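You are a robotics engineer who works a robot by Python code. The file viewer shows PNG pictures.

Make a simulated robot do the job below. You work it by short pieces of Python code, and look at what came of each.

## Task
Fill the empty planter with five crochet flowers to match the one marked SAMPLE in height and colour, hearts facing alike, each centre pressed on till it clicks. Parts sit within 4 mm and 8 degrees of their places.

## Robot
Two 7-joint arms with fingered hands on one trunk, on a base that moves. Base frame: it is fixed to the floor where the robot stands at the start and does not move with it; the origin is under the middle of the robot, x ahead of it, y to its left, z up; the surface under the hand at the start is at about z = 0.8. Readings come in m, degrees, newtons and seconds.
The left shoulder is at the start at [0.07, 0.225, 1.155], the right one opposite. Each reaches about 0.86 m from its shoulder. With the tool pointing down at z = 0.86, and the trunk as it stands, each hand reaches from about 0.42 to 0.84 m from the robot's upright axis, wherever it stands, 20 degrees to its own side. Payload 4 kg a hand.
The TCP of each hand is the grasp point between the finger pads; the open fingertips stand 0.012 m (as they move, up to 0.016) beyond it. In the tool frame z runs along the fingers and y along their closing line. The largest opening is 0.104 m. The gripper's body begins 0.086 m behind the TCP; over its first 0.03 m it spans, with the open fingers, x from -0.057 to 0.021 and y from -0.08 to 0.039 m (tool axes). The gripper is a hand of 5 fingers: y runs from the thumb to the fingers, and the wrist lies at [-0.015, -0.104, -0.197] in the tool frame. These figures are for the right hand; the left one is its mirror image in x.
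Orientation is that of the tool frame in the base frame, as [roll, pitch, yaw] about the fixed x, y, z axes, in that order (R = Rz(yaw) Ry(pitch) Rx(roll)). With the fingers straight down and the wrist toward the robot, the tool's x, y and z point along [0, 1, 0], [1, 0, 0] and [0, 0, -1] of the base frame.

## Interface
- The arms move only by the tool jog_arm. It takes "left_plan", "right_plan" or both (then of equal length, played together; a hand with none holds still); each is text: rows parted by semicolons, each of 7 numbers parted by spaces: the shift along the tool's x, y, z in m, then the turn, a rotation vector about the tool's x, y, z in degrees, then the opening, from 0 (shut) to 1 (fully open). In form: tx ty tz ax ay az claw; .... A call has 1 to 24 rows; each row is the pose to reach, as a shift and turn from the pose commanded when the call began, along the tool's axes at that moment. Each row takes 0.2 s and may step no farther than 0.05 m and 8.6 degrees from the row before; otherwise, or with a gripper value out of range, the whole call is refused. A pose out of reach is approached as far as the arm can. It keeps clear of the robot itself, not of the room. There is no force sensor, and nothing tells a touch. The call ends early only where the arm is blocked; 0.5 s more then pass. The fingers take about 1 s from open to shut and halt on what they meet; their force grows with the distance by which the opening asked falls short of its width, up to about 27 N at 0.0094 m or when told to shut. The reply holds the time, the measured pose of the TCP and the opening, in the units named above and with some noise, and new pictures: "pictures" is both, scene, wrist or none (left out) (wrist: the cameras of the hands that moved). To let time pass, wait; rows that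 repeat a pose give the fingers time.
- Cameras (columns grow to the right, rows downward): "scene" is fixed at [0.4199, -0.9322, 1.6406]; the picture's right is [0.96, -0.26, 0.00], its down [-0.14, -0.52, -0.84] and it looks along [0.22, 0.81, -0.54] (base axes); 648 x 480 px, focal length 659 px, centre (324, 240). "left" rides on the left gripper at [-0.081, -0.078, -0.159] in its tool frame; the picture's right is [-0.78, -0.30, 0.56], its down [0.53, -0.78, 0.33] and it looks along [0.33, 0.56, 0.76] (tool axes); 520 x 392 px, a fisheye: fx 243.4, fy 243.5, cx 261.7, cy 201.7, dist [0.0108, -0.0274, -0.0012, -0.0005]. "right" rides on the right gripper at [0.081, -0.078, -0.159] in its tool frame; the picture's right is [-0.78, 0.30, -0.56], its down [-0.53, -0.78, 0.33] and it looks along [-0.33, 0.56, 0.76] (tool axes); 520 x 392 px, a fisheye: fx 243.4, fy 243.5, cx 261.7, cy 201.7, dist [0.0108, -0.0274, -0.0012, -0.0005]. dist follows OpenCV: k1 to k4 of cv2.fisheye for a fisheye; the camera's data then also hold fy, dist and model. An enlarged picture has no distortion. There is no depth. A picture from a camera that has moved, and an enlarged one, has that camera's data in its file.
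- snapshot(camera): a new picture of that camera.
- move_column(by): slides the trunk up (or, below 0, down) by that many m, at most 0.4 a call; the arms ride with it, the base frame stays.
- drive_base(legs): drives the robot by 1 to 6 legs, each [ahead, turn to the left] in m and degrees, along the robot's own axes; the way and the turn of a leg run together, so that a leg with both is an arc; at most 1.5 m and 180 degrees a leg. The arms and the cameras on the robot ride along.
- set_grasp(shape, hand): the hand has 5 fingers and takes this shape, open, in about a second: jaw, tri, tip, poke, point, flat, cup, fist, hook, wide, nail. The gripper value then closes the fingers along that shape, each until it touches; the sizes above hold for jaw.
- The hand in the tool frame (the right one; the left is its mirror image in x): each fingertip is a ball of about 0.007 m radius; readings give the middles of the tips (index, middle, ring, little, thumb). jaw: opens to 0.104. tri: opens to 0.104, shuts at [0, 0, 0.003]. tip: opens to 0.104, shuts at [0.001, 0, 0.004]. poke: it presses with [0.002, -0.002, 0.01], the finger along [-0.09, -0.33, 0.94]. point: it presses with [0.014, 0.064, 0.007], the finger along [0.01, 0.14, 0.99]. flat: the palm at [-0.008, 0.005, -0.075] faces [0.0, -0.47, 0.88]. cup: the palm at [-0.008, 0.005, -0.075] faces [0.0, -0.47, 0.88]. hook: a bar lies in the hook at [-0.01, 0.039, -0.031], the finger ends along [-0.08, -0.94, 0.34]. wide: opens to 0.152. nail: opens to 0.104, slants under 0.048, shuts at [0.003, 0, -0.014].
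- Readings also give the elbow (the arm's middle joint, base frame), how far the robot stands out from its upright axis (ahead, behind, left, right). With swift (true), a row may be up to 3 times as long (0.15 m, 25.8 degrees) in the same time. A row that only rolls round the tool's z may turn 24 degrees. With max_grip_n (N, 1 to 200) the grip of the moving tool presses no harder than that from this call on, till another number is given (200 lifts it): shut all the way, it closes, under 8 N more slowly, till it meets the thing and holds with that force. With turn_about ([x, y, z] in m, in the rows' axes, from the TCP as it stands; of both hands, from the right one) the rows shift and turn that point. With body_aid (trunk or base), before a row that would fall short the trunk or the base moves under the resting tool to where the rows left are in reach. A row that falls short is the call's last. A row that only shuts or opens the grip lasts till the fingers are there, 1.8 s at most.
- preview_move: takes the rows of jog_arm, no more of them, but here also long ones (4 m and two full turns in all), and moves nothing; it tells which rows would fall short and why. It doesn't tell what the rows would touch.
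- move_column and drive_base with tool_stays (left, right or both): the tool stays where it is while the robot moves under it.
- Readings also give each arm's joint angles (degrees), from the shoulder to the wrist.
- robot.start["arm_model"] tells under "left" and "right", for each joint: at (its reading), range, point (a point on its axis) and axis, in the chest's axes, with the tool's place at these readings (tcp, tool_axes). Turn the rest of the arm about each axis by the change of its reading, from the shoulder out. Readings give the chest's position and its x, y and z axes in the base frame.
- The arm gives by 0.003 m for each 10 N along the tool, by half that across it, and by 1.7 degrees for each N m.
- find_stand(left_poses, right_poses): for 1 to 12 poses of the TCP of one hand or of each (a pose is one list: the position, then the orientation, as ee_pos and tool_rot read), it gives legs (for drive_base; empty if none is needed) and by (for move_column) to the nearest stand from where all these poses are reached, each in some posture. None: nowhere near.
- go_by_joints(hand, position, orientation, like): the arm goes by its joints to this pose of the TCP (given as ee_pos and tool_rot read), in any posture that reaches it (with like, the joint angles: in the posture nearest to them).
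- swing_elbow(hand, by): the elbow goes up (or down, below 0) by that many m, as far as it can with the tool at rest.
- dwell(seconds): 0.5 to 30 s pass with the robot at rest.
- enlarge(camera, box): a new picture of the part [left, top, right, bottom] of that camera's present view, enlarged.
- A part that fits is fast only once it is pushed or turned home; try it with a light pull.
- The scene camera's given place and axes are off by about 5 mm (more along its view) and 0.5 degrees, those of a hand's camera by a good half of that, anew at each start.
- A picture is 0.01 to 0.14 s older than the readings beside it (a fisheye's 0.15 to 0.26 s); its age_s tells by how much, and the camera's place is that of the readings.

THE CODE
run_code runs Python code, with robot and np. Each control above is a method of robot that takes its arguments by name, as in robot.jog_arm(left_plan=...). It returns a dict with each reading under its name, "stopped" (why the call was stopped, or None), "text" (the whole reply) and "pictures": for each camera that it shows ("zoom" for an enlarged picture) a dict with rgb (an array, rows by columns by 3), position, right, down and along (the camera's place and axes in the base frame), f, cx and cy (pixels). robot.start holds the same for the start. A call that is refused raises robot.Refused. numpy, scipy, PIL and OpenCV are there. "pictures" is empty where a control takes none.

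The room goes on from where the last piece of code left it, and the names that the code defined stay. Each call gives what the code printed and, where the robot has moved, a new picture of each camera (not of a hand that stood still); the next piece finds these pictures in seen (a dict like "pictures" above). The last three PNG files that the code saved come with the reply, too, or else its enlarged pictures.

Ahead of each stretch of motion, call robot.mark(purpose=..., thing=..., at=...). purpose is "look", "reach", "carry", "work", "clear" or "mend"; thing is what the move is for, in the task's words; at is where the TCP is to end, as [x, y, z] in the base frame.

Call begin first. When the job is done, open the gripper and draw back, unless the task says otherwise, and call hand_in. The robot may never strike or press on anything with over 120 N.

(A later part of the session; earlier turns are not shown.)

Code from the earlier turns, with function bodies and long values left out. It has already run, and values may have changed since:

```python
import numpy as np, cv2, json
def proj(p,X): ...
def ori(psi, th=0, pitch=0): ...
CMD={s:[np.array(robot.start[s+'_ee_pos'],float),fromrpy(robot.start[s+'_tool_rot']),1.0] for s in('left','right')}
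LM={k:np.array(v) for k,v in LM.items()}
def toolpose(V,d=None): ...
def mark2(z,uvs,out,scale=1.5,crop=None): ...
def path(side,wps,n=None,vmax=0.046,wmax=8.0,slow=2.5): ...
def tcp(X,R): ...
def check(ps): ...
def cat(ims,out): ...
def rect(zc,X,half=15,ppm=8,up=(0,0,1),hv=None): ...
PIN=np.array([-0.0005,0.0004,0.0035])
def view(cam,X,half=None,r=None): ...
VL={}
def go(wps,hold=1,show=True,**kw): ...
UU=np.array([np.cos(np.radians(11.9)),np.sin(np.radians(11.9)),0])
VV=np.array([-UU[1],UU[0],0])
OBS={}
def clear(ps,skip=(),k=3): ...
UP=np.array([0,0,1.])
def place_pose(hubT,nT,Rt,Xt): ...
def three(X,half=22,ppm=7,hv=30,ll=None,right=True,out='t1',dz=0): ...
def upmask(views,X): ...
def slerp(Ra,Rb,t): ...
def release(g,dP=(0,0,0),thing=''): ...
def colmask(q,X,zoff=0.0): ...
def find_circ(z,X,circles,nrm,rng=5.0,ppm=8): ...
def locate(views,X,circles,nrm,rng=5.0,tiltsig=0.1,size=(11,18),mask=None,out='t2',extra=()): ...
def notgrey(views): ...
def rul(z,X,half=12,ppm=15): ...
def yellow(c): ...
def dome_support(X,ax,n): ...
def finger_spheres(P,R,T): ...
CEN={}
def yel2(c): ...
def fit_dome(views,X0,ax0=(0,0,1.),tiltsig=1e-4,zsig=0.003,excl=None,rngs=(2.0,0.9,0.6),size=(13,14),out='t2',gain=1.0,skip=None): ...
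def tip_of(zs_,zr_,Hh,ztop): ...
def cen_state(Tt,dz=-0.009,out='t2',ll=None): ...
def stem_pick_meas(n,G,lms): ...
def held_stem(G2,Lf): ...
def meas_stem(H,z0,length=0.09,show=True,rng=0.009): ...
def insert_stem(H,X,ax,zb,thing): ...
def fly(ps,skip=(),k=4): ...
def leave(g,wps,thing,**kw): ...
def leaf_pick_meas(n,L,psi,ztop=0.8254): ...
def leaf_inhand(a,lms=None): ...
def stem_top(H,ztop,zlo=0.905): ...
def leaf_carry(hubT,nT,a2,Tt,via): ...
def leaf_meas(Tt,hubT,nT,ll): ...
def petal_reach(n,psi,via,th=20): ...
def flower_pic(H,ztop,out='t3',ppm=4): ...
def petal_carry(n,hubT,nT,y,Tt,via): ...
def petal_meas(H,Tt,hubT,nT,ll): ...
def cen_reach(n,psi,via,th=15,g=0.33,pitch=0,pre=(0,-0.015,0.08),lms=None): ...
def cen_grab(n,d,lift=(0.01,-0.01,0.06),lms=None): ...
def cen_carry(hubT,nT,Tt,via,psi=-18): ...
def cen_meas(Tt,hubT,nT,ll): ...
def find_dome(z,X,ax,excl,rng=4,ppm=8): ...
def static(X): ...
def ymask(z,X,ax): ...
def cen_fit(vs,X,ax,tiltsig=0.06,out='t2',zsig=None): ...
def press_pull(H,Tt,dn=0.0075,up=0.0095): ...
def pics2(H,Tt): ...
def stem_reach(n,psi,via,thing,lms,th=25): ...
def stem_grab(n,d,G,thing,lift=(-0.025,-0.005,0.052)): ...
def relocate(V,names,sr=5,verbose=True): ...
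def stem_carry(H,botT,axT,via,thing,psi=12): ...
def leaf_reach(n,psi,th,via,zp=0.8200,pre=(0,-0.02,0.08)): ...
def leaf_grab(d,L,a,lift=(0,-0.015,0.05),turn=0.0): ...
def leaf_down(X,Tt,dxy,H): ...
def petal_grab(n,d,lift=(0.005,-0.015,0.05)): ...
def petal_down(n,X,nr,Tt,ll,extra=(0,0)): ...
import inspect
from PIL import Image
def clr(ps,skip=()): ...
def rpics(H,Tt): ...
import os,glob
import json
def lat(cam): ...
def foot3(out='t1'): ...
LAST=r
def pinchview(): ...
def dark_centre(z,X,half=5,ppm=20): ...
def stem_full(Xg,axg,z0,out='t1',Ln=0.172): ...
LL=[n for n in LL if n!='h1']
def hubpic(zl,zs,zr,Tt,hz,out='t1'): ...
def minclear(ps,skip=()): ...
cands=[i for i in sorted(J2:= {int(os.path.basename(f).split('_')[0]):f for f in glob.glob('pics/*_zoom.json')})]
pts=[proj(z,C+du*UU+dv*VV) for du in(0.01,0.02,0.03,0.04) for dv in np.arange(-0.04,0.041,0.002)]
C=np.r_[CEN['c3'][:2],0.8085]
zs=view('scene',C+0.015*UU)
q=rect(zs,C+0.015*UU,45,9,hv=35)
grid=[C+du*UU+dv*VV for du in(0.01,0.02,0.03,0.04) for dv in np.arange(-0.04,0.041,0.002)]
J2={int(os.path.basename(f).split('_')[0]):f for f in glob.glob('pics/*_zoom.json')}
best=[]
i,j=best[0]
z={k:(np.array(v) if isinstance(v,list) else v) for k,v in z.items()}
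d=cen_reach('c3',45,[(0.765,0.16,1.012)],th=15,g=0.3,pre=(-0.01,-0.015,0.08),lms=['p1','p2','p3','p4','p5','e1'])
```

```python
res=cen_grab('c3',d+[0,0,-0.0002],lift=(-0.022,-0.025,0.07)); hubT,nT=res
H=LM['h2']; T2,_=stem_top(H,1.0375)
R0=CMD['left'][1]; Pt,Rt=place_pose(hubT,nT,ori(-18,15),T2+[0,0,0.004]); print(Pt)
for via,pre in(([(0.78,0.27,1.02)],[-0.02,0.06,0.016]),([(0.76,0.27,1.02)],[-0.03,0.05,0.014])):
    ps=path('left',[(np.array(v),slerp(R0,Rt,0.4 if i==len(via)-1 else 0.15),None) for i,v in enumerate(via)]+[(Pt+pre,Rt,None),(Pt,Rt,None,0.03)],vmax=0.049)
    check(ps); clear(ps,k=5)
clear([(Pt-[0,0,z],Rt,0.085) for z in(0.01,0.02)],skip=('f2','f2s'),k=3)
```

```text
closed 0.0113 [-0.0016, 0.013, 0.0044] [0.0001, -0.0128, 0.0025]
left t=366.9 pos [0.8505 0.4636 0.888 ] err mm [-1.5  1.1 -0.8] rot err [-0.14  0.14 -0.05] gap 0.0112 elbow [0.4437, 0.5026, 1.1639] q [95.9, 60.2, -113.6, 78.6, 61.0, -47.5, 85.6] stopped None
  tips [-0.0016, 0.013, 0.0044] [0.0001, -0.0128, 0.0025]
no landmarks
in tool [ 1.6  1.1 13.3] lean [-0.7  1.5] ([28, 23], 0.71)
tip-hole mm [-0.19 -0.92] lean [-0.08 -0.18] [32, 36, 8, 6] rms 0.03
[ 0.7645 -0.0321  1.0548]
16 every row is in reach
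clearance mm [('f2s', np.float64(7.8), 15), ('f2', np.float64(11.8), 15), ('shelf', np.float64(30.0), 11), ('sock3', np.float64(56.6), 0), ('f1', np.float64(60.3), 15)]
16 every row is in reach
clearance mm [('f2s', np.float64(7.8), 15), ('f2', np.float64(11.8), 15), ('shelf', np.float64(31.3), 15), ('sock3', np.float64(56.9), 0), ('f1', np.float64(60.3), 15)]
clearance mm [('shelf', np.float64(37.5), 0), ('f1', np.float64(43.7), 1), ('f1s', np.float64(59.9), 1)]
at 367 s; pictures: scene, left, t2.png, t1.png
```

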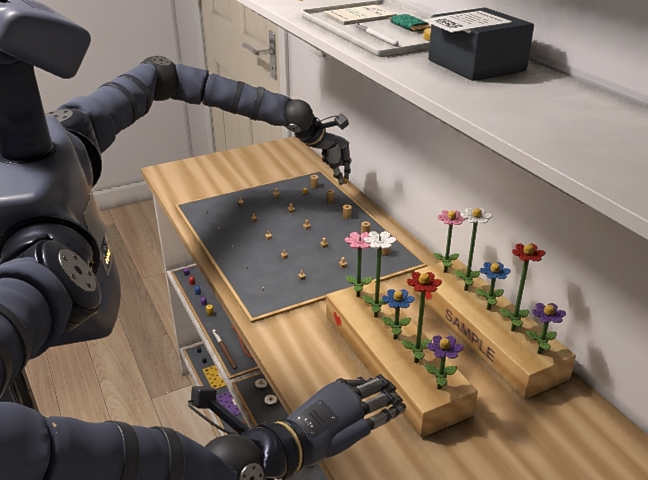

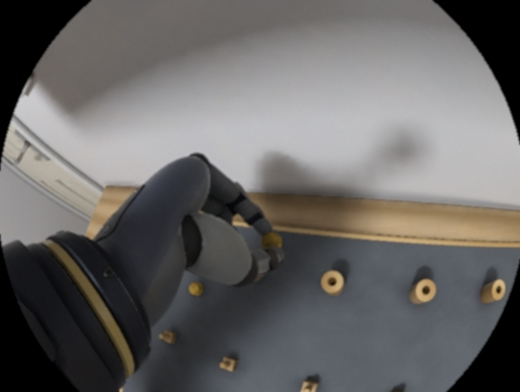

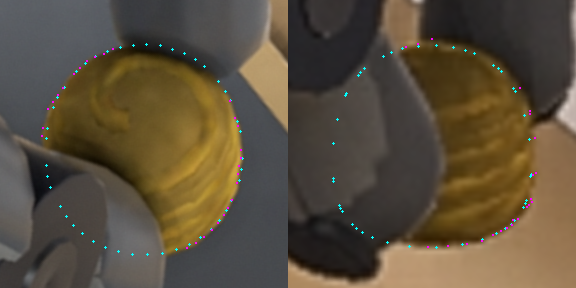

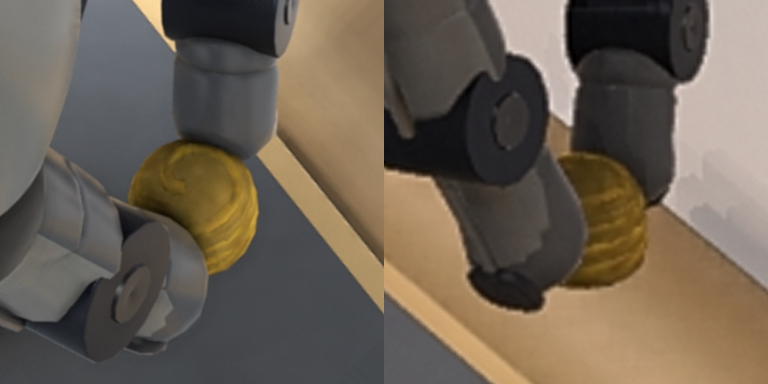

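```python
cen_carry(hubT,nT,T2,[(0.77,0.27,1.02)],psi=-18)
X,nr=cen_meas(T2,hubT,nT,LL)
```

```text
16 every row is in reach
clearance mm [('f2s', np.float64(7.8), 15), ('f2', np.float64(11.8), 15), ('shelf', np.float64(30.0), 11), ('sock3', np.float64(56.7), 0)]
left t=370.5 pos [ 0.7647 -0.0315  1.0563] err mm [0.2 0.6 1.5] rot err [0.1  0.31 0.03] gap 0.0112 elbow [0.5525, 0.3426, 1.2569] q [109.9, 24.0, -100.4, 95.3, 82.4, -55.2, 64.5] stopped None
[-0.0016, 0.013, 0.0044] [0.0001, -0.0128, 0.0025]
left d [-0.41  0.3  -1.08 -0.03 -0.03  0.04] {'kv': 0.27, 'kr': 0.14, 'kb': 1.14, 'kw': 3.78, 'e1': 0.14}
mouth-tip mm [-0.98  0.96  5.42] lean [ 3.1 -2.1] ([28, 39, 39], 0.71) in tool [ 1.8  0.9 13.5]
at 371 s; pictures: scene, left, t1.png, t2.png
```

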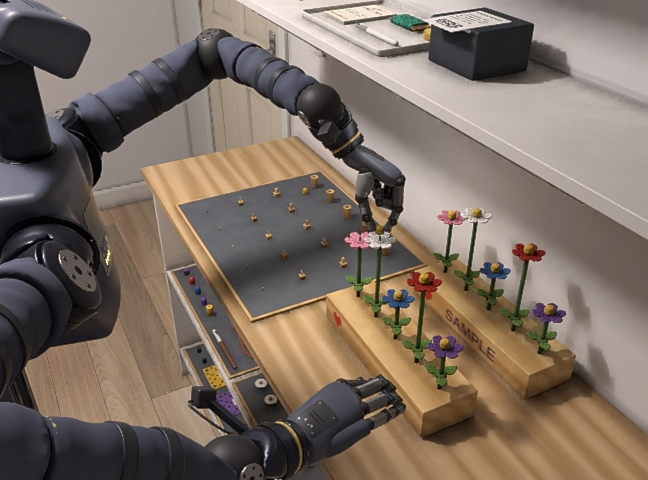

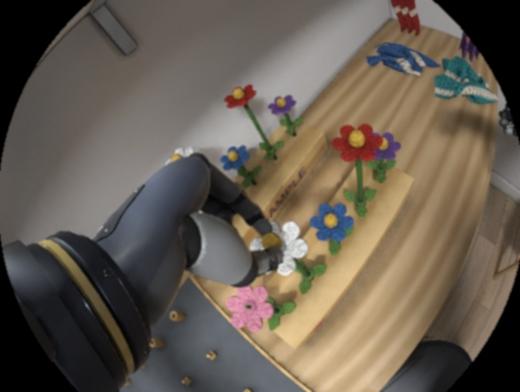

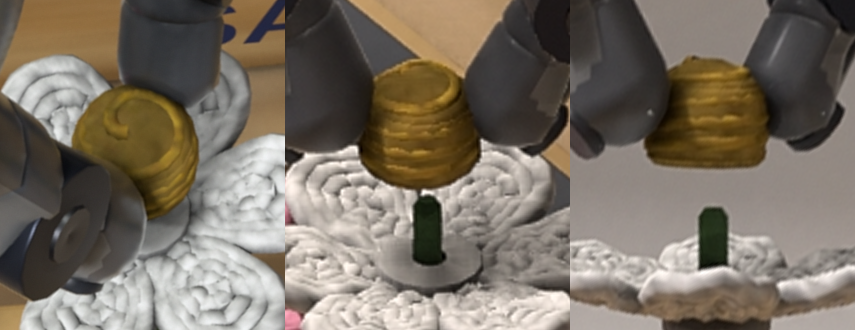

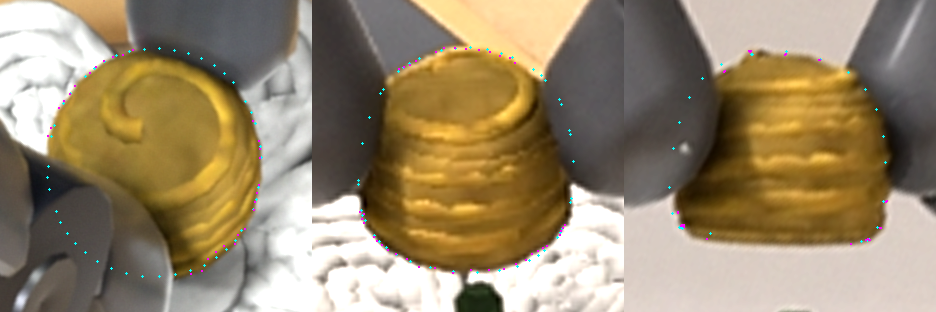

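```python
Pn=CMD['left'][0]+[0.0008,-0.0005,0]
robot.mark(purpose='carry',thing='centre',at=(Pn-[0,0,0.0113]).round(3).tolist())
go([(Pn-[0,0,0.0035],None,None,0.0025),(Pn-[0,0,0.0113],None,None,0.003)],slow=1.4)
X,nr=cen_meas(T2,hubT,nT,['kv','kr','kb','e1'])
```

```text
left t=371.8 pos [ 0.7656 -0.0311  1.046 ] err mm [0.3 1.5 2.5] rot err [0.1  0.31 0.13] gap 0.0112 elbow [0.5577, 0.3415, 1.2518] q [108.8, 23.9, -100.9, 95.5, 80.8, -54.4, 65.3] stopped None
  tips [-0.0016, 0.013, 0.0044] [0.0001, -0.0128, 0.0025]
left d [-0.14 -0.38 -1.83  0.04 -0.01  0.01] {'kv': 0.15, 'kr': 0.1, 'kb': 0.51, 'e1': 0.25}
mouth-tip mm [ 0.89  0.45 -5.88] lean [ 0.9 -2.7] ([29, 41, 37], 0.58) in tool [ 2.5  1.2 14.6]
at 372 s; pictures: scene, left, t1.png, t2.png
```

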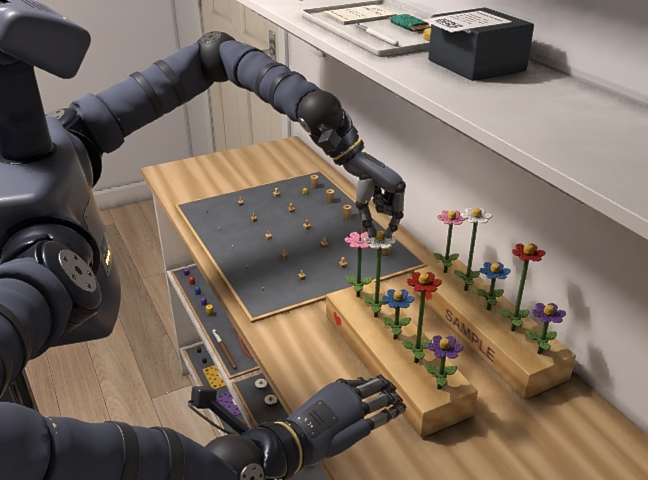

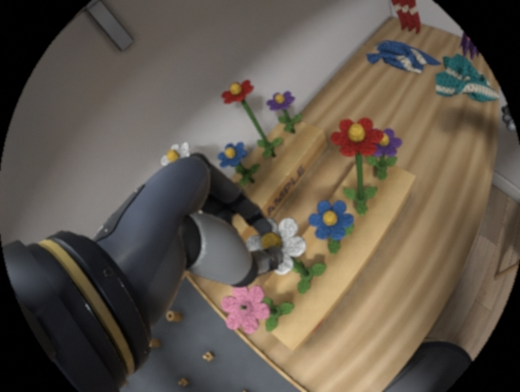

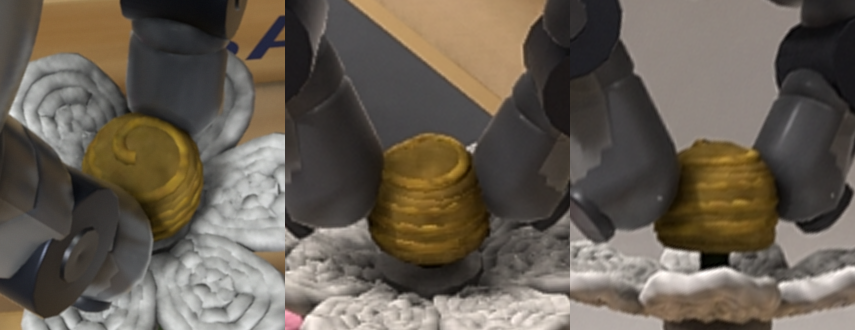

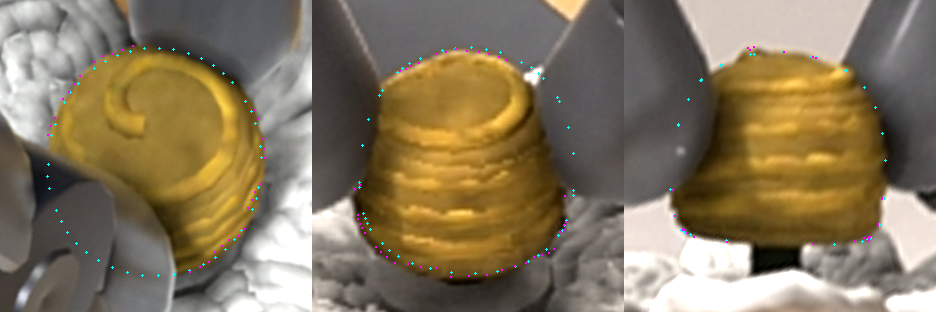

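```python
P0=CMD['left'][0].copy(); Pp=P0+[-0.0003,0.0001,-0.009]
robot.mark(purpose='work',thing='centre',at=Pp.round(3).tolist())
go([(Pp,None,None,0.0024)],slow=1.4,max_grip_n=10)
A=rpics(H,T2); cat(A,'t1')
```

```text
left t=373.5 pos [ 0.7644 -0.032   1.0397] err mm [-0.6  0.5  5.2] rot err [-0.02 -0.06  0.12] gap 0.0122 elbow [0.558, 0.3423, 1.2491] q [108.2, 24.1, -101.1, 96.0, 79.7, -53.9, 65.9] stopped None
  tips [-0.0016, 0.013, 0.0044] [0.0001, -0.0128, 0.0025]
at 373 s; pictures: scene, left, t1.png
```

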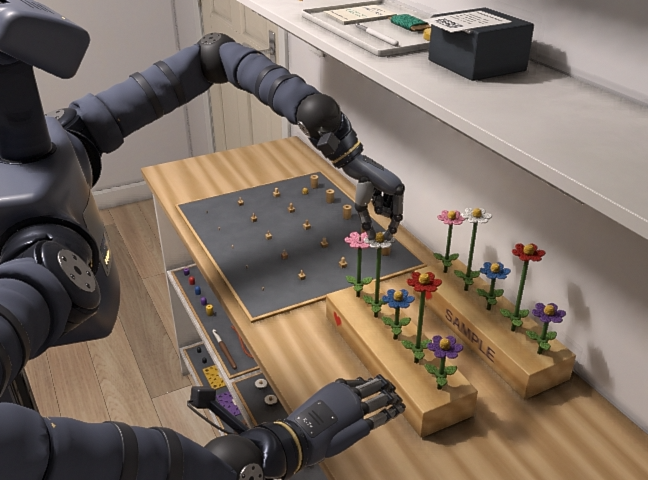

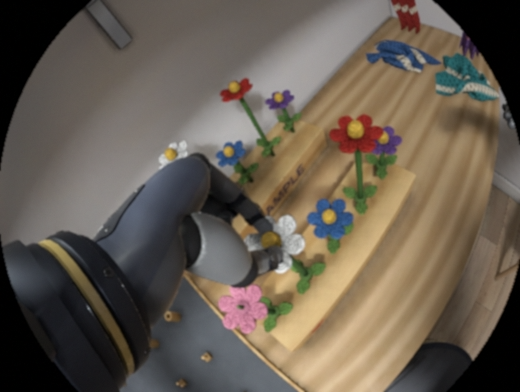

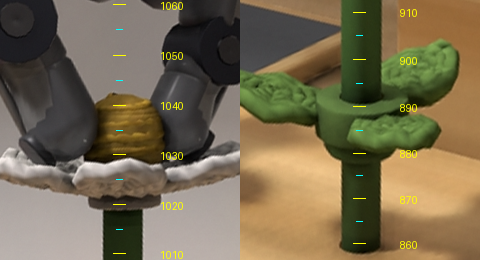

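```python
robot.mark(purpose='work',thing='centre',at=(Pp+[0,0,0.0085]).round(3).tolist())
go([(Pp+[0,0,0.0085],None,None,0.004)],slow=1.4,max_grip_n=5)
B=rpics(H,T2); cat([A[0],B[0],A[1],B[1]],'t1')
```

```text
left t=374.8 pos [ 0.7662 -0.0306  1.0436] err mm [1.2 1.9 0.6] rot err [0.1  0.31 0.23] gap 0.0112 elbow [0.5577, 0.3417, 1.2505] q [108.5, 24.0, -100.7, 95.7, 80.5, -54.6, 65.5] stopped None
  tips [-0.0016, 0.013, 0.0044] [0.0001, -0.0128, 0.0025]
at 375 s; pictures: scene, left, t1.png
```

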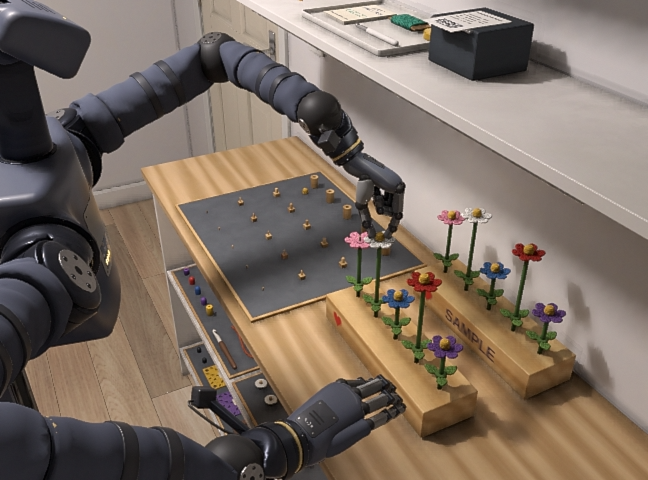

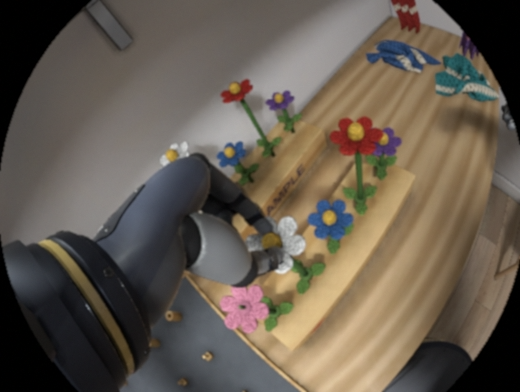

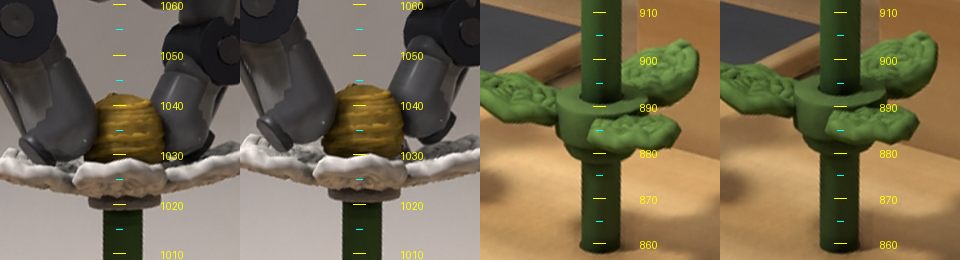

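```python
go([(Pp+[0,0,0.012],None,None,0.003)],slow=1.0)
B=rpics(H,T2); cat([A[0],B[0],A[1],B[1]],'t1')
```

```text
left t=375.7 pos [ 0.7658 -0.0311  1.0481] err mm [0.8 1.4 1.6] rot err [0.1  0.31 0.23] gap 0.0103 elbow [0.553, 0.3382, 1.2578] q [109.7, 23.9, -101.5, 95.4, 81.7, -54.2, 65.2] stopped None
  tips [-0.0016, 0.013, 0.0044] [0.0001, -0.0128, 0.0025]
at 376 s; pictures: scene, left, t1.png
```

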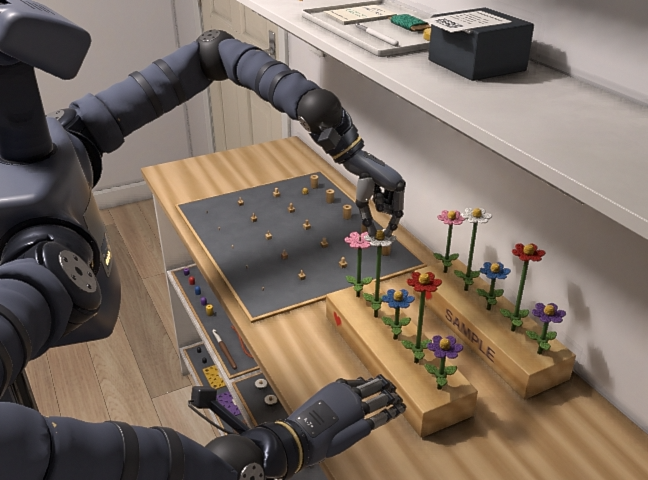

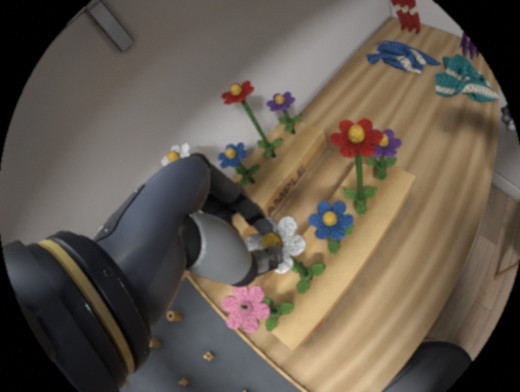

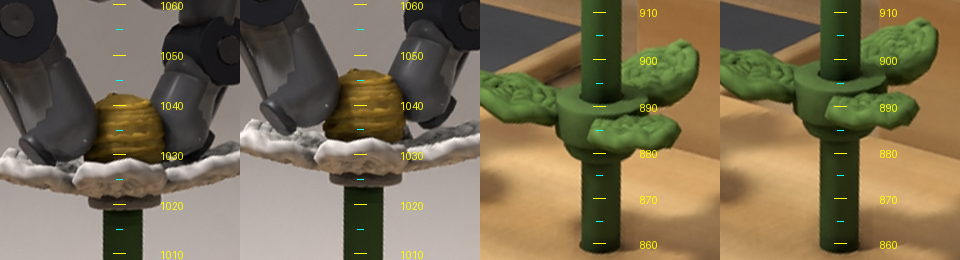

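```python
P0=CMD['left'][0].copy(); robot.mark(purpose='work',thing='centre',at=(P0-[0,0,0.0056]).round(3).tolist())
go([(P0-[0,0,0.0056],None,None,0.004)],slow=1.2,hold=0)
P0,R0,_=CMD['left']; P0=P0.copy()
leave(0.21,[(P0+[0,0,0.012],R0,0.25,0.012),(P0+[-0.008,0.014,0.022],R0,0.28,0.02)],'centre')
OBS['f2c']=(H[0],H[1],0.0085,1.02,1.043)
flower_pic(H,1.0375,'t1')
R0=CMD['left'][1]
for n,psi,via in(('c2',85,[(0.74,0.14,1.045),(0.76,0.43,0.95)]),('c2',80,[(0.74,0.14,1.045),(0.76,0.43,0.95)])):
    R=ori(psi,15); C=np.r_[CEN[n][:2],0.8085]; Pg=tcp(C+[0,0,0.009],R)
    ps=path('left',[(np.array(v),slerp(R0,R,0.35 if i==0 else 0.85),0.45) for i,v in enumerate(via)]+[(Pg+(-0.005,-0.015,0.08),R,0.3),(Pg+[0,0,0.035],R,0.3,0.025),(Pg,R,0.3,0.014)],vmax=0.049)
    print(n); check(ps); clear(ps,skip=(n,),k=6)
```

```text
left t=376.6 pos [ 0.765  -0.0313  1.0427] err mm [-0.   1.2  1.8] rot err [0.19 0.28 0.13] gap 0.0103 elbow [0.5539, 0.3426, 1.2519] q [109.2, 23.9, -101.7, 95.8, 80.9, -53.8, 65.7] stopped None
  tips [-0.0016, 0.013, 0.0044] [0.0001, -0.0128, 0.0025]
c2
23 every row is in reach
clearance mm [('sock1', np.float64(13.7), 21), ('f2c', np.float64(14.6), 0), ('mat', np.float64(16.6), 22), ('peg1', np.float64(17.9), 22), ('f2', np.float64(20.5), 0), ('f2s', np.float64(21.3), 0)]
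c2
23 every row is in reach
clearance mm [('sock1', np.float64(11.3), 21), ('f2c', np.float64(14.8), 0), ('mat', np.float64(16.6), 22), ('peg1', np.float64(20.3), 22), ('f2', np.float64(20.5), 0), ('f2s', np.float64(21.5), 0)]
at 379 s; pictures: scene, left, t1.png
```

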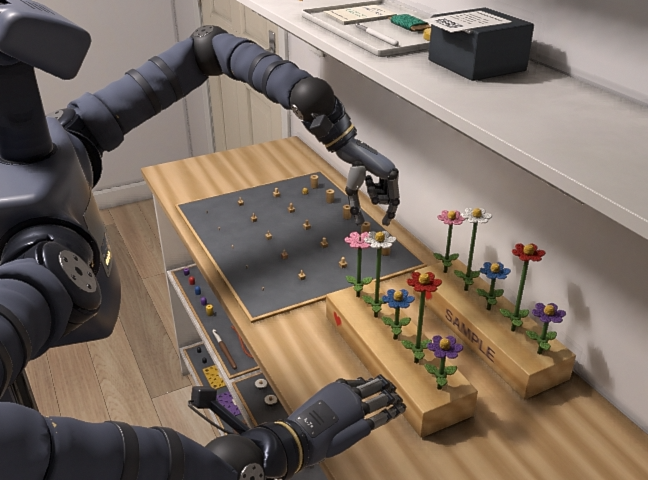

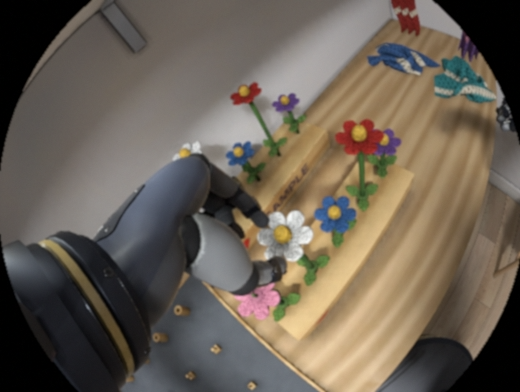

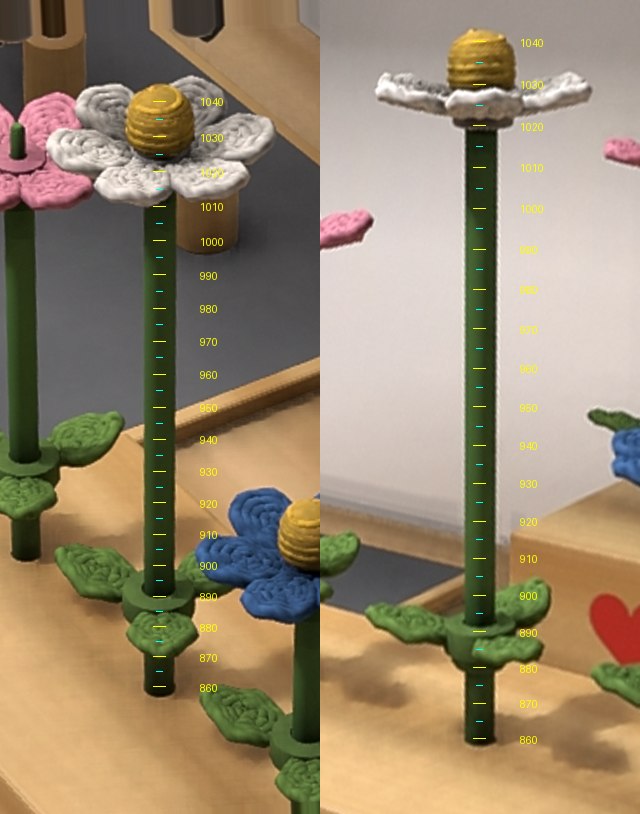

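```python
src=inspect.getsource(cen_reach).replace("0.6 if i==0 else 0.9","0.3 if i==0 else 0.85").replace("def cen_reach","def cen_reach2"); exec(src)
d=cen_reach2('c2',82,[(0.74,0.14,1.045),(0.76,0.43,0.95)],th=15,g=0.3,pre=(-0.005,-0.015,0.08),lms=['p1','p2','p3','p4','p5'])
```

```text
23 every row is in reach
clearance mm [('sock1', np.float64(12.3), 21), ('f2c', np.float64(16.5), 0), ('mat', np.float64(16.6), 22), ('peg1', np.float64(19.3), 22)]
left t=383.4 pos [0.7742 0.557  0.8204] err mm [-1.   0.6 -0.4] rot err [-0.05  0.31  0.07] gap 0.031 elbow [0.4285, 0.5123, 1.1535] q [92.3, 63.2, -121.3, 79.7, 51.6, -60.9, 124.2] stopped None
no landmarks
centre (array([0.7761, 0.5565, 0.8085]), array([0., 0., 1.]), [60, 0], 0.88) moved [-0.5 -0.1 -0. ] shift mm [-0.15 -0.47 -1.5 ] tool-cmd [-0.3  0.3  0. ]
at 383 s; pictures: scene, left, t2.png, t1.png
```

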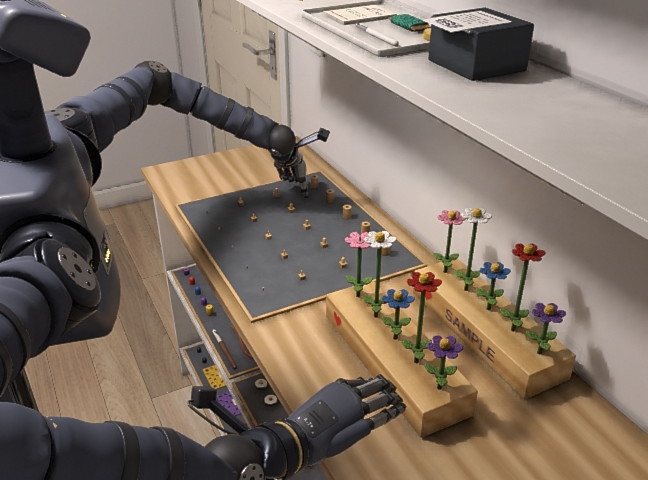

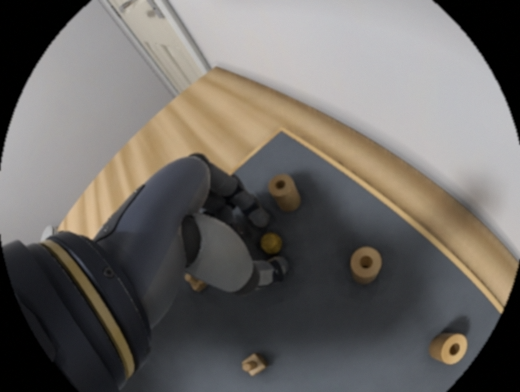

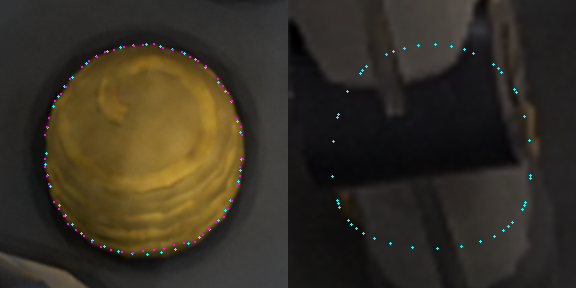

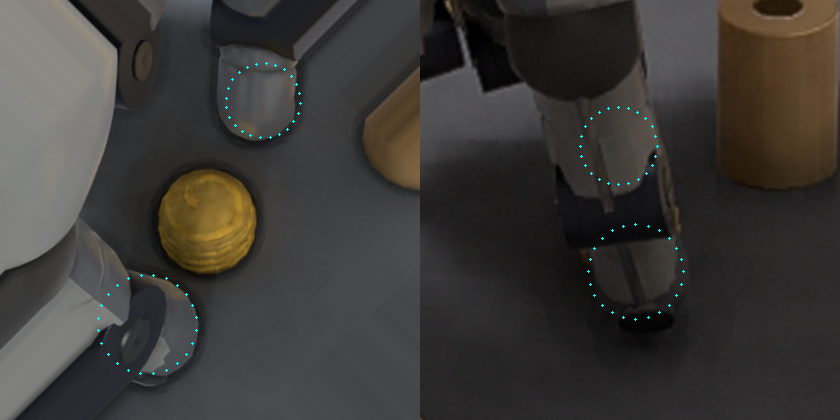

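```python
res=cen_grab('c2',d+[0,0,-0.0002],lift=(-0.005,-0.03,0.065)); hubT,nT=res
H=LM['h1']; T1,_=stem_top(H,0.9973)
hub_use=np.array([0.0022,0.001,0.0132]); 
R0=CMD['left'][1]; n_use=R0.T@UP; Pt,Rt=place_pose(hub_use,n_use,ori(-18,15),T1+[0,0,0.004]); print(Pt)
via=[(0.755,0.33,0.98)]
ps=path('left',[(np.array(v),slerp(R0,Rt,0.4 if i==len(via)-1 else 0.15),None) for i,v in enumerate(via)]+[(Pt+[-0.02,0.06,0.016],Rt,None),(Pt,Rt,None,0.03)],vmax=0.049)
check(ps); clear(ps,k=5)
clear([(Pt-[0,0,z],Rt,g) for z in(0.01,0.02) for g in(0.085,0.25)],skip=('f1','f1s'),k=3)
```

```text
closed 0.0138 [-0.0012, 0.0133, 0.0036] [-0.0005, -0.0137, 0.003]
left t=386.6 pos [0.7692 0.5263 0.8849] err mm [-0.8  0.4  0.8] rot err [0.04 0.3  0.  ] gap 0.0138 elbow [0.4118, 0.5182, 1.1742] q [100.2, 66.0, -119.4, 89.3, 52.8, -71.5, 122.7] stopped None
  tips [-0.0012, 0.0133, 0.0036] [-0.0005, -0.0137, 0.003]
no landmarks
in tool [-0.  -0.5 11.1] lean [-0.7 -1.1] ([33, 0], 1.0)
tip-hole mm [-0.37 -0.6 ] lean [-0.21 -0.36] [32, 36, 4, 4] rms 0.04
[0.7515 0.0348 1.0146]
17 every row is in reach
clearance mm [('f1s', np.float64(7.4), 16), ('f1', np.float64(11.7), 16), ('f2', np.float64(24.9), 16), ('f2c', np.float64(45.8), 16), ('f2s', np.float64(50.3), 16)]
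clearance mm [('f2', np.float64(23.1), 1), ('f2c', np.float64(44.6), 1), ('f2s', np.float64(49.1), 1)]
at 387 s; pictures: scene, left, t2.png, t1.png
```

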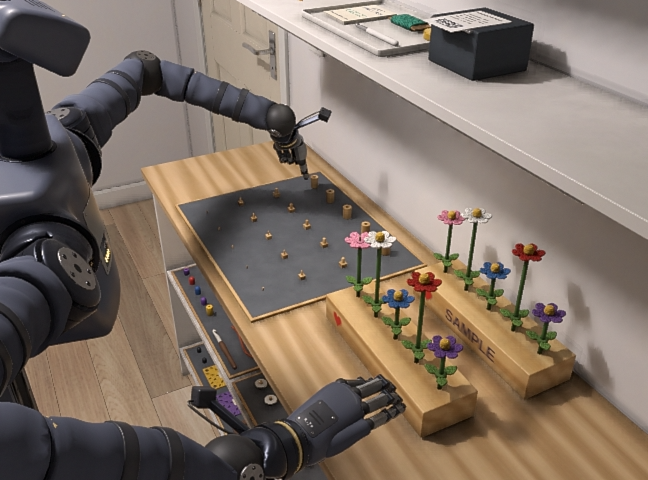

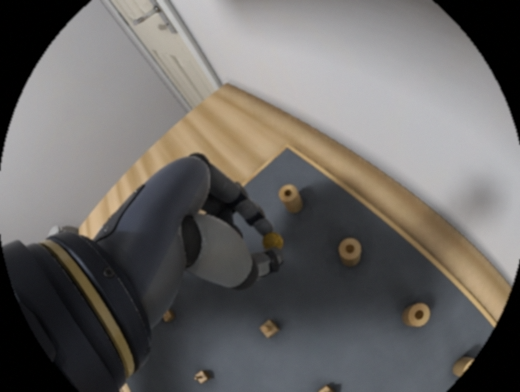

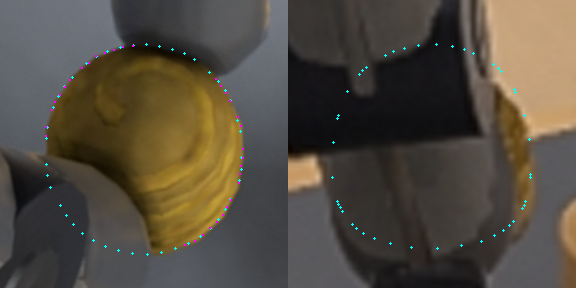

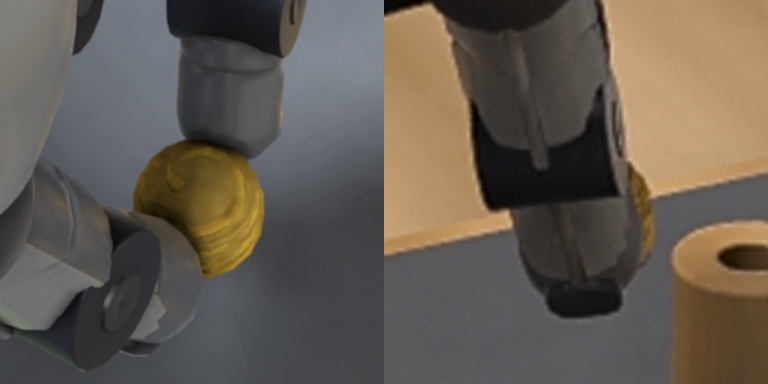

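```python
hubT=np.array([0.0013,0.0006,0.0132]); nT=n_use
cen_carry(hubT,nT,T1,[(0.755,0.33,0.98)],psi=-18)
X,nr=cen_meas(T1,hubT,nT,['kv','kr','kb','kw','e1'])
```

```text
17 every row is in reach
clearance mm [('f1s', np.float64(7.4), 16), ('f1', np.float64(11.5), 16), ('f2', np.float64(25.7), 16), ('f2c', np.float64(46.6), 16)]
left t=390.3 pos [0.7526 0.0364 1.0161] err mm [0.5 0.9 1.7] rot err [-0.32  0.31 -0.15] gap 0.0135 elbow [0.5242, 0.4051, 1.2447] q [109.8, 35.8, -107.2, 104.4, 80.8, -47.5, 62.9] stopped None
[-0.0007, 0.0108, 0.003] [-0.0005, -0.0137, 0.003]
left d [-0.39  0.29 -1.64  0.   -0.02  0.12] {'kv': 0.36, 'kr': 0.12, 'kb': 0.47, 'kw': 0.2, 'e1': 0.2}
mouth-tip mm [-0.98  0.83  4.47] lean [ 1.3 -1.7] ([26, 40, 38], 0.52) in tool [ 1.5  0.5 15.1]
at 390 s; pictures: scene, left, t1.png, t2.png
```

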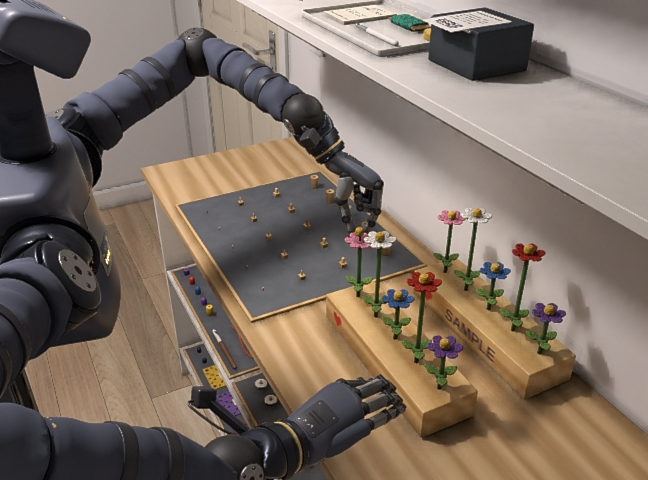

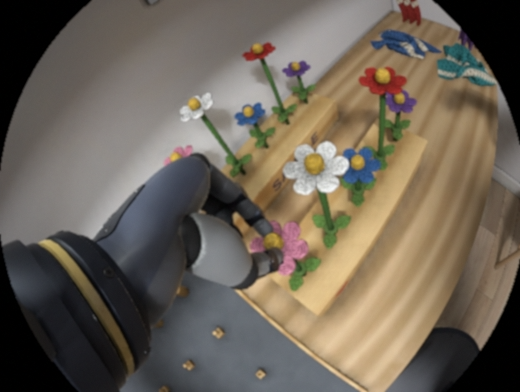

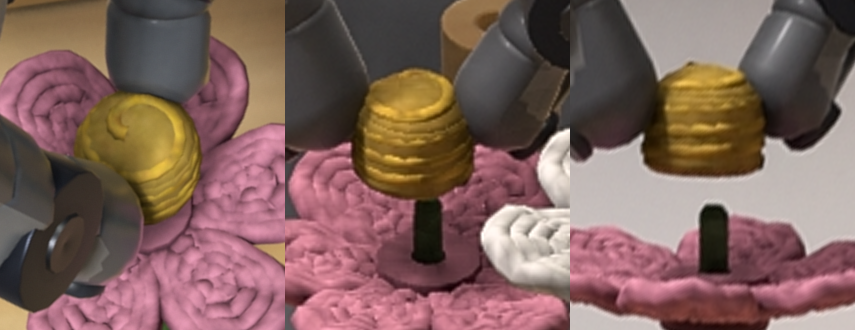

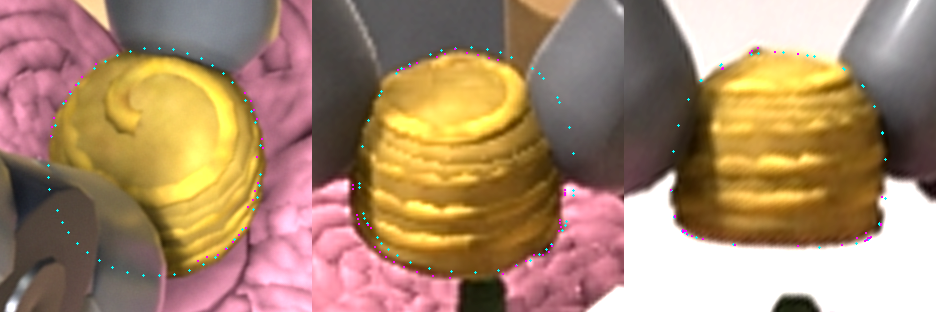

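```python
Pn=CMD['left'][0]+[0.0014,-0.0003,0]
robot.mark(purpose='carry',thing='centre',at=(Pn-[0,0,0.01]).round(3).tolist())
go([(Pn-[0,0,0.002],None,None,0.002),(Pn-[0,0,0.0085],None,None,0.003)],slow=1.2,hold=0)
X,nr=cen_meas(T1,hubT+[0,0,0.001],nT,['kv','kr','kb','kw','e1'])
```

```text
left t=391.8 pos [0.7524 0.0349 1.0079] err mm [-1.1 -0.3  2. ] rot err [-0.22 -0.03  0.03] gap 0.0111 elbow [0.5298, 0.4021, 1.2426] q [108.9, 35.7, -107.5, 104.4, 79.4, -46.8, 63.6] stopped None
  tips [-0.0014, 0.012, 0.0038] [-0.0005, -0.0137, 0.003]
left d [ 0.1  -0.76 -2.2   0.09  0.03  0.02] {'kv': 0.34, 'kr': 0.08, 'kb': 0.74, 'kw': 0.42, 'e1': 0.28}
mouth-tip mm [-0.15  2.53 -2.41] lean [  2.4 -22.2] ([25, 40, 38], 0.58) in tool [ 4.3 -0.7 13.6]
at 392 s; pictures: scene, left, t1.png, t2.png
```

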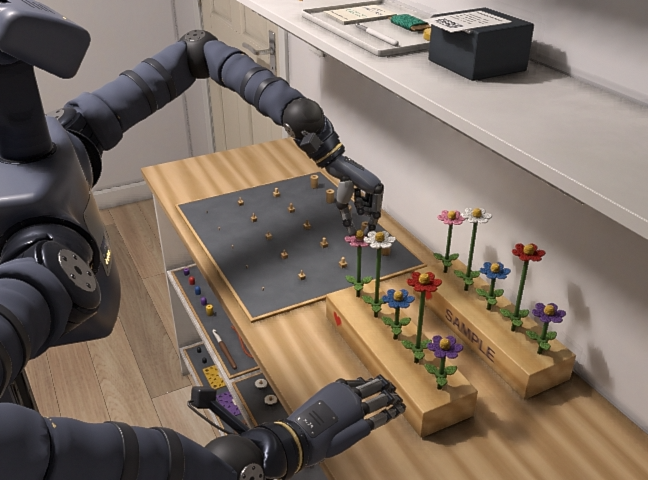

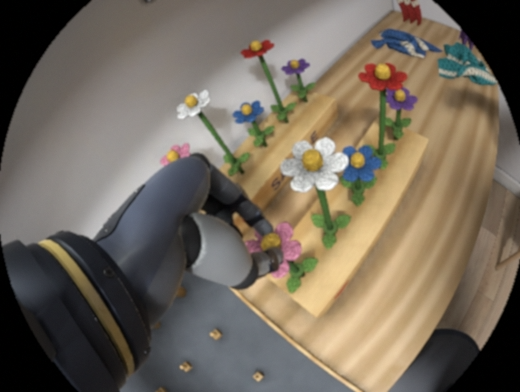

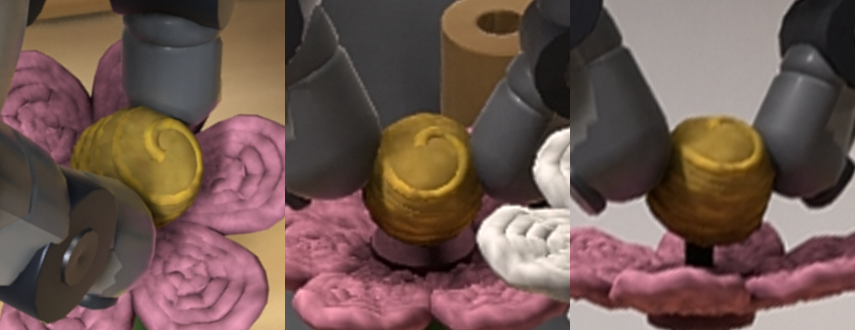

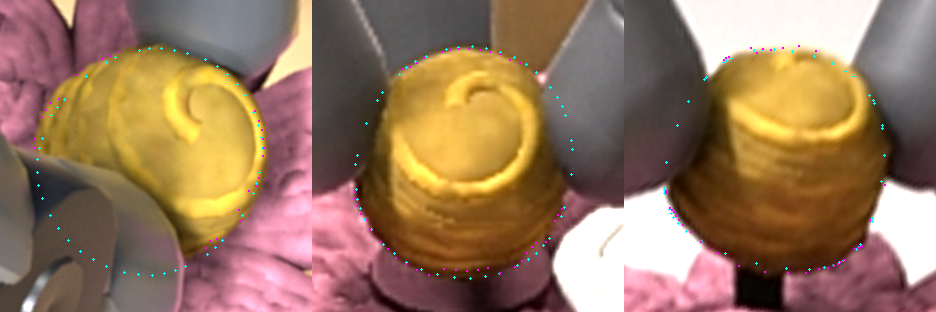

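```python
Tn,axn=stem_top(H,0.9973)
zl,zs,zr=three(T1+[0,0,0.0],half=16,ppm=11,hv=20,ll=['kv','kr','kb','kw','e1'],out=None)
P,Rr=toolpose(VL['left']); ex=finger_spheres(P,Rr,LAST['left_fingertips'])
res=fit_dome([zl,zs,zr],X,ax0=np.array([0.03,-0.55,1]),zsig=0.003,tiltsig=0.3,excl=ex,out='t2',size=(12,13),rngs=(2.0,1.2,0.7,0.6),gain=1.5)
print('mouth-T1',((res[0]-T1)*1000).round(2),'mouth-tipnow',((res[0]-Tn)*1000).round(2),'lean',np.degrees(np.arctan(res[1][:2]/res[1][2])).round(1),res[2:],'pinch-T1',((P+Rr@PIN-T1)*1000).round(1))
ims=[]
for z in(zl,zs,zr):
    q=rect(z,T1,16,11,hv=20); q['rgb']=np.clip(q['rgb']*1.6,0,255).astype(np.uint8); N=res[1]/np.linalg.norm(res[1])
    ims.append(mark2(q,np.array([proj(q,Tn-[0,0,k]) for k in np.arange(0,0.01,0.001)]+[proj(q,res[0]+N*k) for k in np.arange(0,0.0155,0.001)]),None,1))
cat(ims,'t1')
```

```text
tip-hole mm [0.45 3.82] lean [0.08 1.32] [34, 36, 0, 0] rms 0.02
left d [ 0.09 -0.74 -2.23  0.1   0.03  0.01] {'kv': 0.37, 'kr': 0.05, 'kb': 0.76, 'kw': 0.43, 'e1': 0.27}
mouth-T1 [ 0.4   3.82 -1.65] mouth-tipnow [-0.42 -0.6  -1.65] lean [ -1.1 -34.3] ([26, 37, 36], 0.68) pinch-T1 [0.2 0.3 8.7]
at 392 s; pictures: t2.png, t1.png
```

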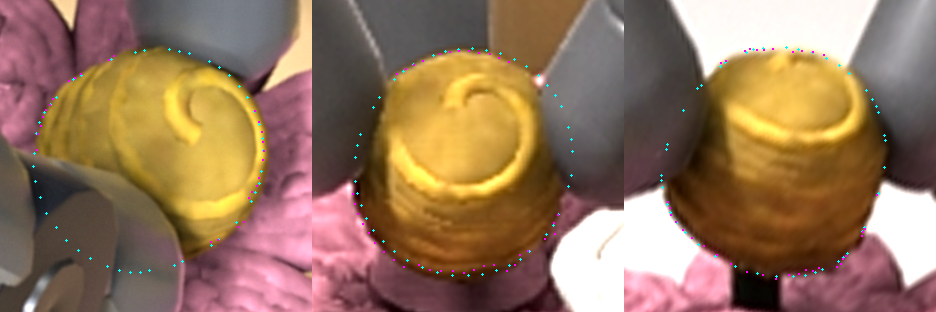

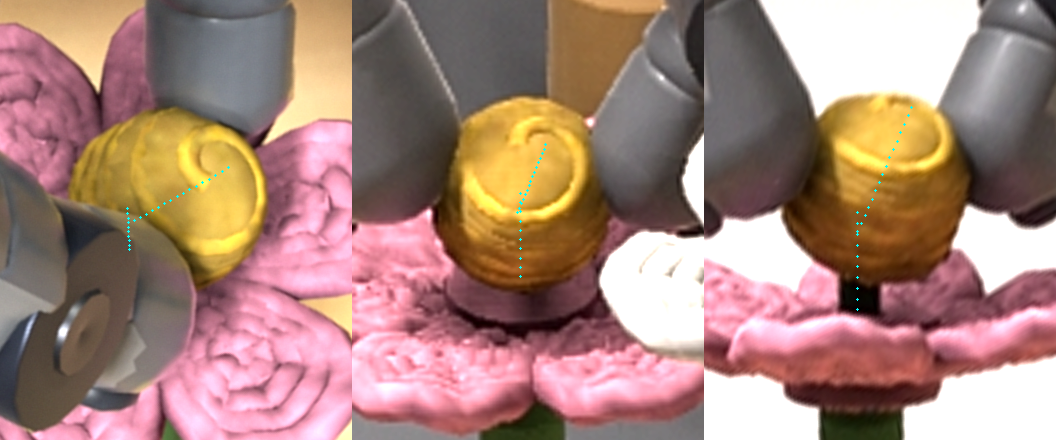

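```python
def cocked(X0,ax0):
    Tn,axn=stem_top(H,0.9973)
    zl,zs,zr=three(T1+[0,0,0.0],half=16,ppm=11,hv=20,ll=['kv','kr','kb','kw','e1'],out=None)
    P,Rr=toolpose(VL['left']); ex=finger_spheres(P,Rr,LAST['left_fingertips'])
    res=fit_dome([zl,zs,zr],X0,ax0=np.array(ax0),zsig=0.003,tiltsig=0.3,excl=ex,out='t2',size=(12,13),rngs=(3.0,1.8,1.0,0.7,0.6),gain=1.5)
    print('mouth-T1',((res[0]-T1)*1000).round(2),'mouth-tipnow',((res[0]-Tn)*1000).round(2),'lean',np.degrees(np.arctan(res[1][:2]/res[1][2])).round(1),res[2:],'pinch-T1',((P+Rr@PIN-T1)*1000).round(1))
    ims=[]
    for z in(zl,zs,zr):
        q=rect(z,T1,16,11,hv=20); q['rgb']=np.clip(q['rgb']*1.5,0,255).astype(np.uint8); N=res[1]/np.linalg.norm(res[1])
        ims.append(mark2(q,np.array([proj(q,Tn-[0,0,k]) for k in np.arange(0,0.01,0.001)]+[proj(q,res[0]+N*k) for k in np.arange(0,0.0155,0.001)]),None,1))
    cat(ims,'t1'); return res[0],res[1],Tn
Pn=CMD['left'][0]+[0.0005,0.0055,-0.0006]
robot.mark(purpose='mend',thing='centre',at=Pn.round(3).tolist())
go([(Pn,None,None,0.0015)],slow=1.0,hold=0)
X,nr,Tn=cocked(T1+[0.0006,0.004,-0.0025],[0,-0.15,1.])
```

```text
left t=393.3 pos [0.7535 0.0409 1.0052] err mm [-0.5  0.2 -0.1] rot err [-0.19  0.06 -0.  ] gap 0.0109 elbow [0.5258, 0.4047, 1.2371] q [108.8, 36.5, -107.5, 104.5, 79.7, -46.8, 62.8] stopped None
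  tips [-0.0014, 0.012, 0.0038] [0.0003, -0.0126, 0.0029]
tip-hole mm [-1.3   3.64] lean [-0.51  1.26] [33, 36, 0, 0] rms 0.02
left d [ 0.12 -0.44 -2.16  0.06  0.04  0.06] {'kv': 0.39, 'kr': 0.12, 'kb': 0.66, 'kw': 0.72, 'e1': 0.26}
mouth-T1 [-0.31  5.09 -5.07] mouth-tipnow [ 0.62  0.85 -5.07] lean [ 6.  -9.5] ([27, 40, 37], 0.57) pinch-T1 [0.8 5.7 7. ]
at 393 s; pictures: scene, left, t2.png, t1.png
```

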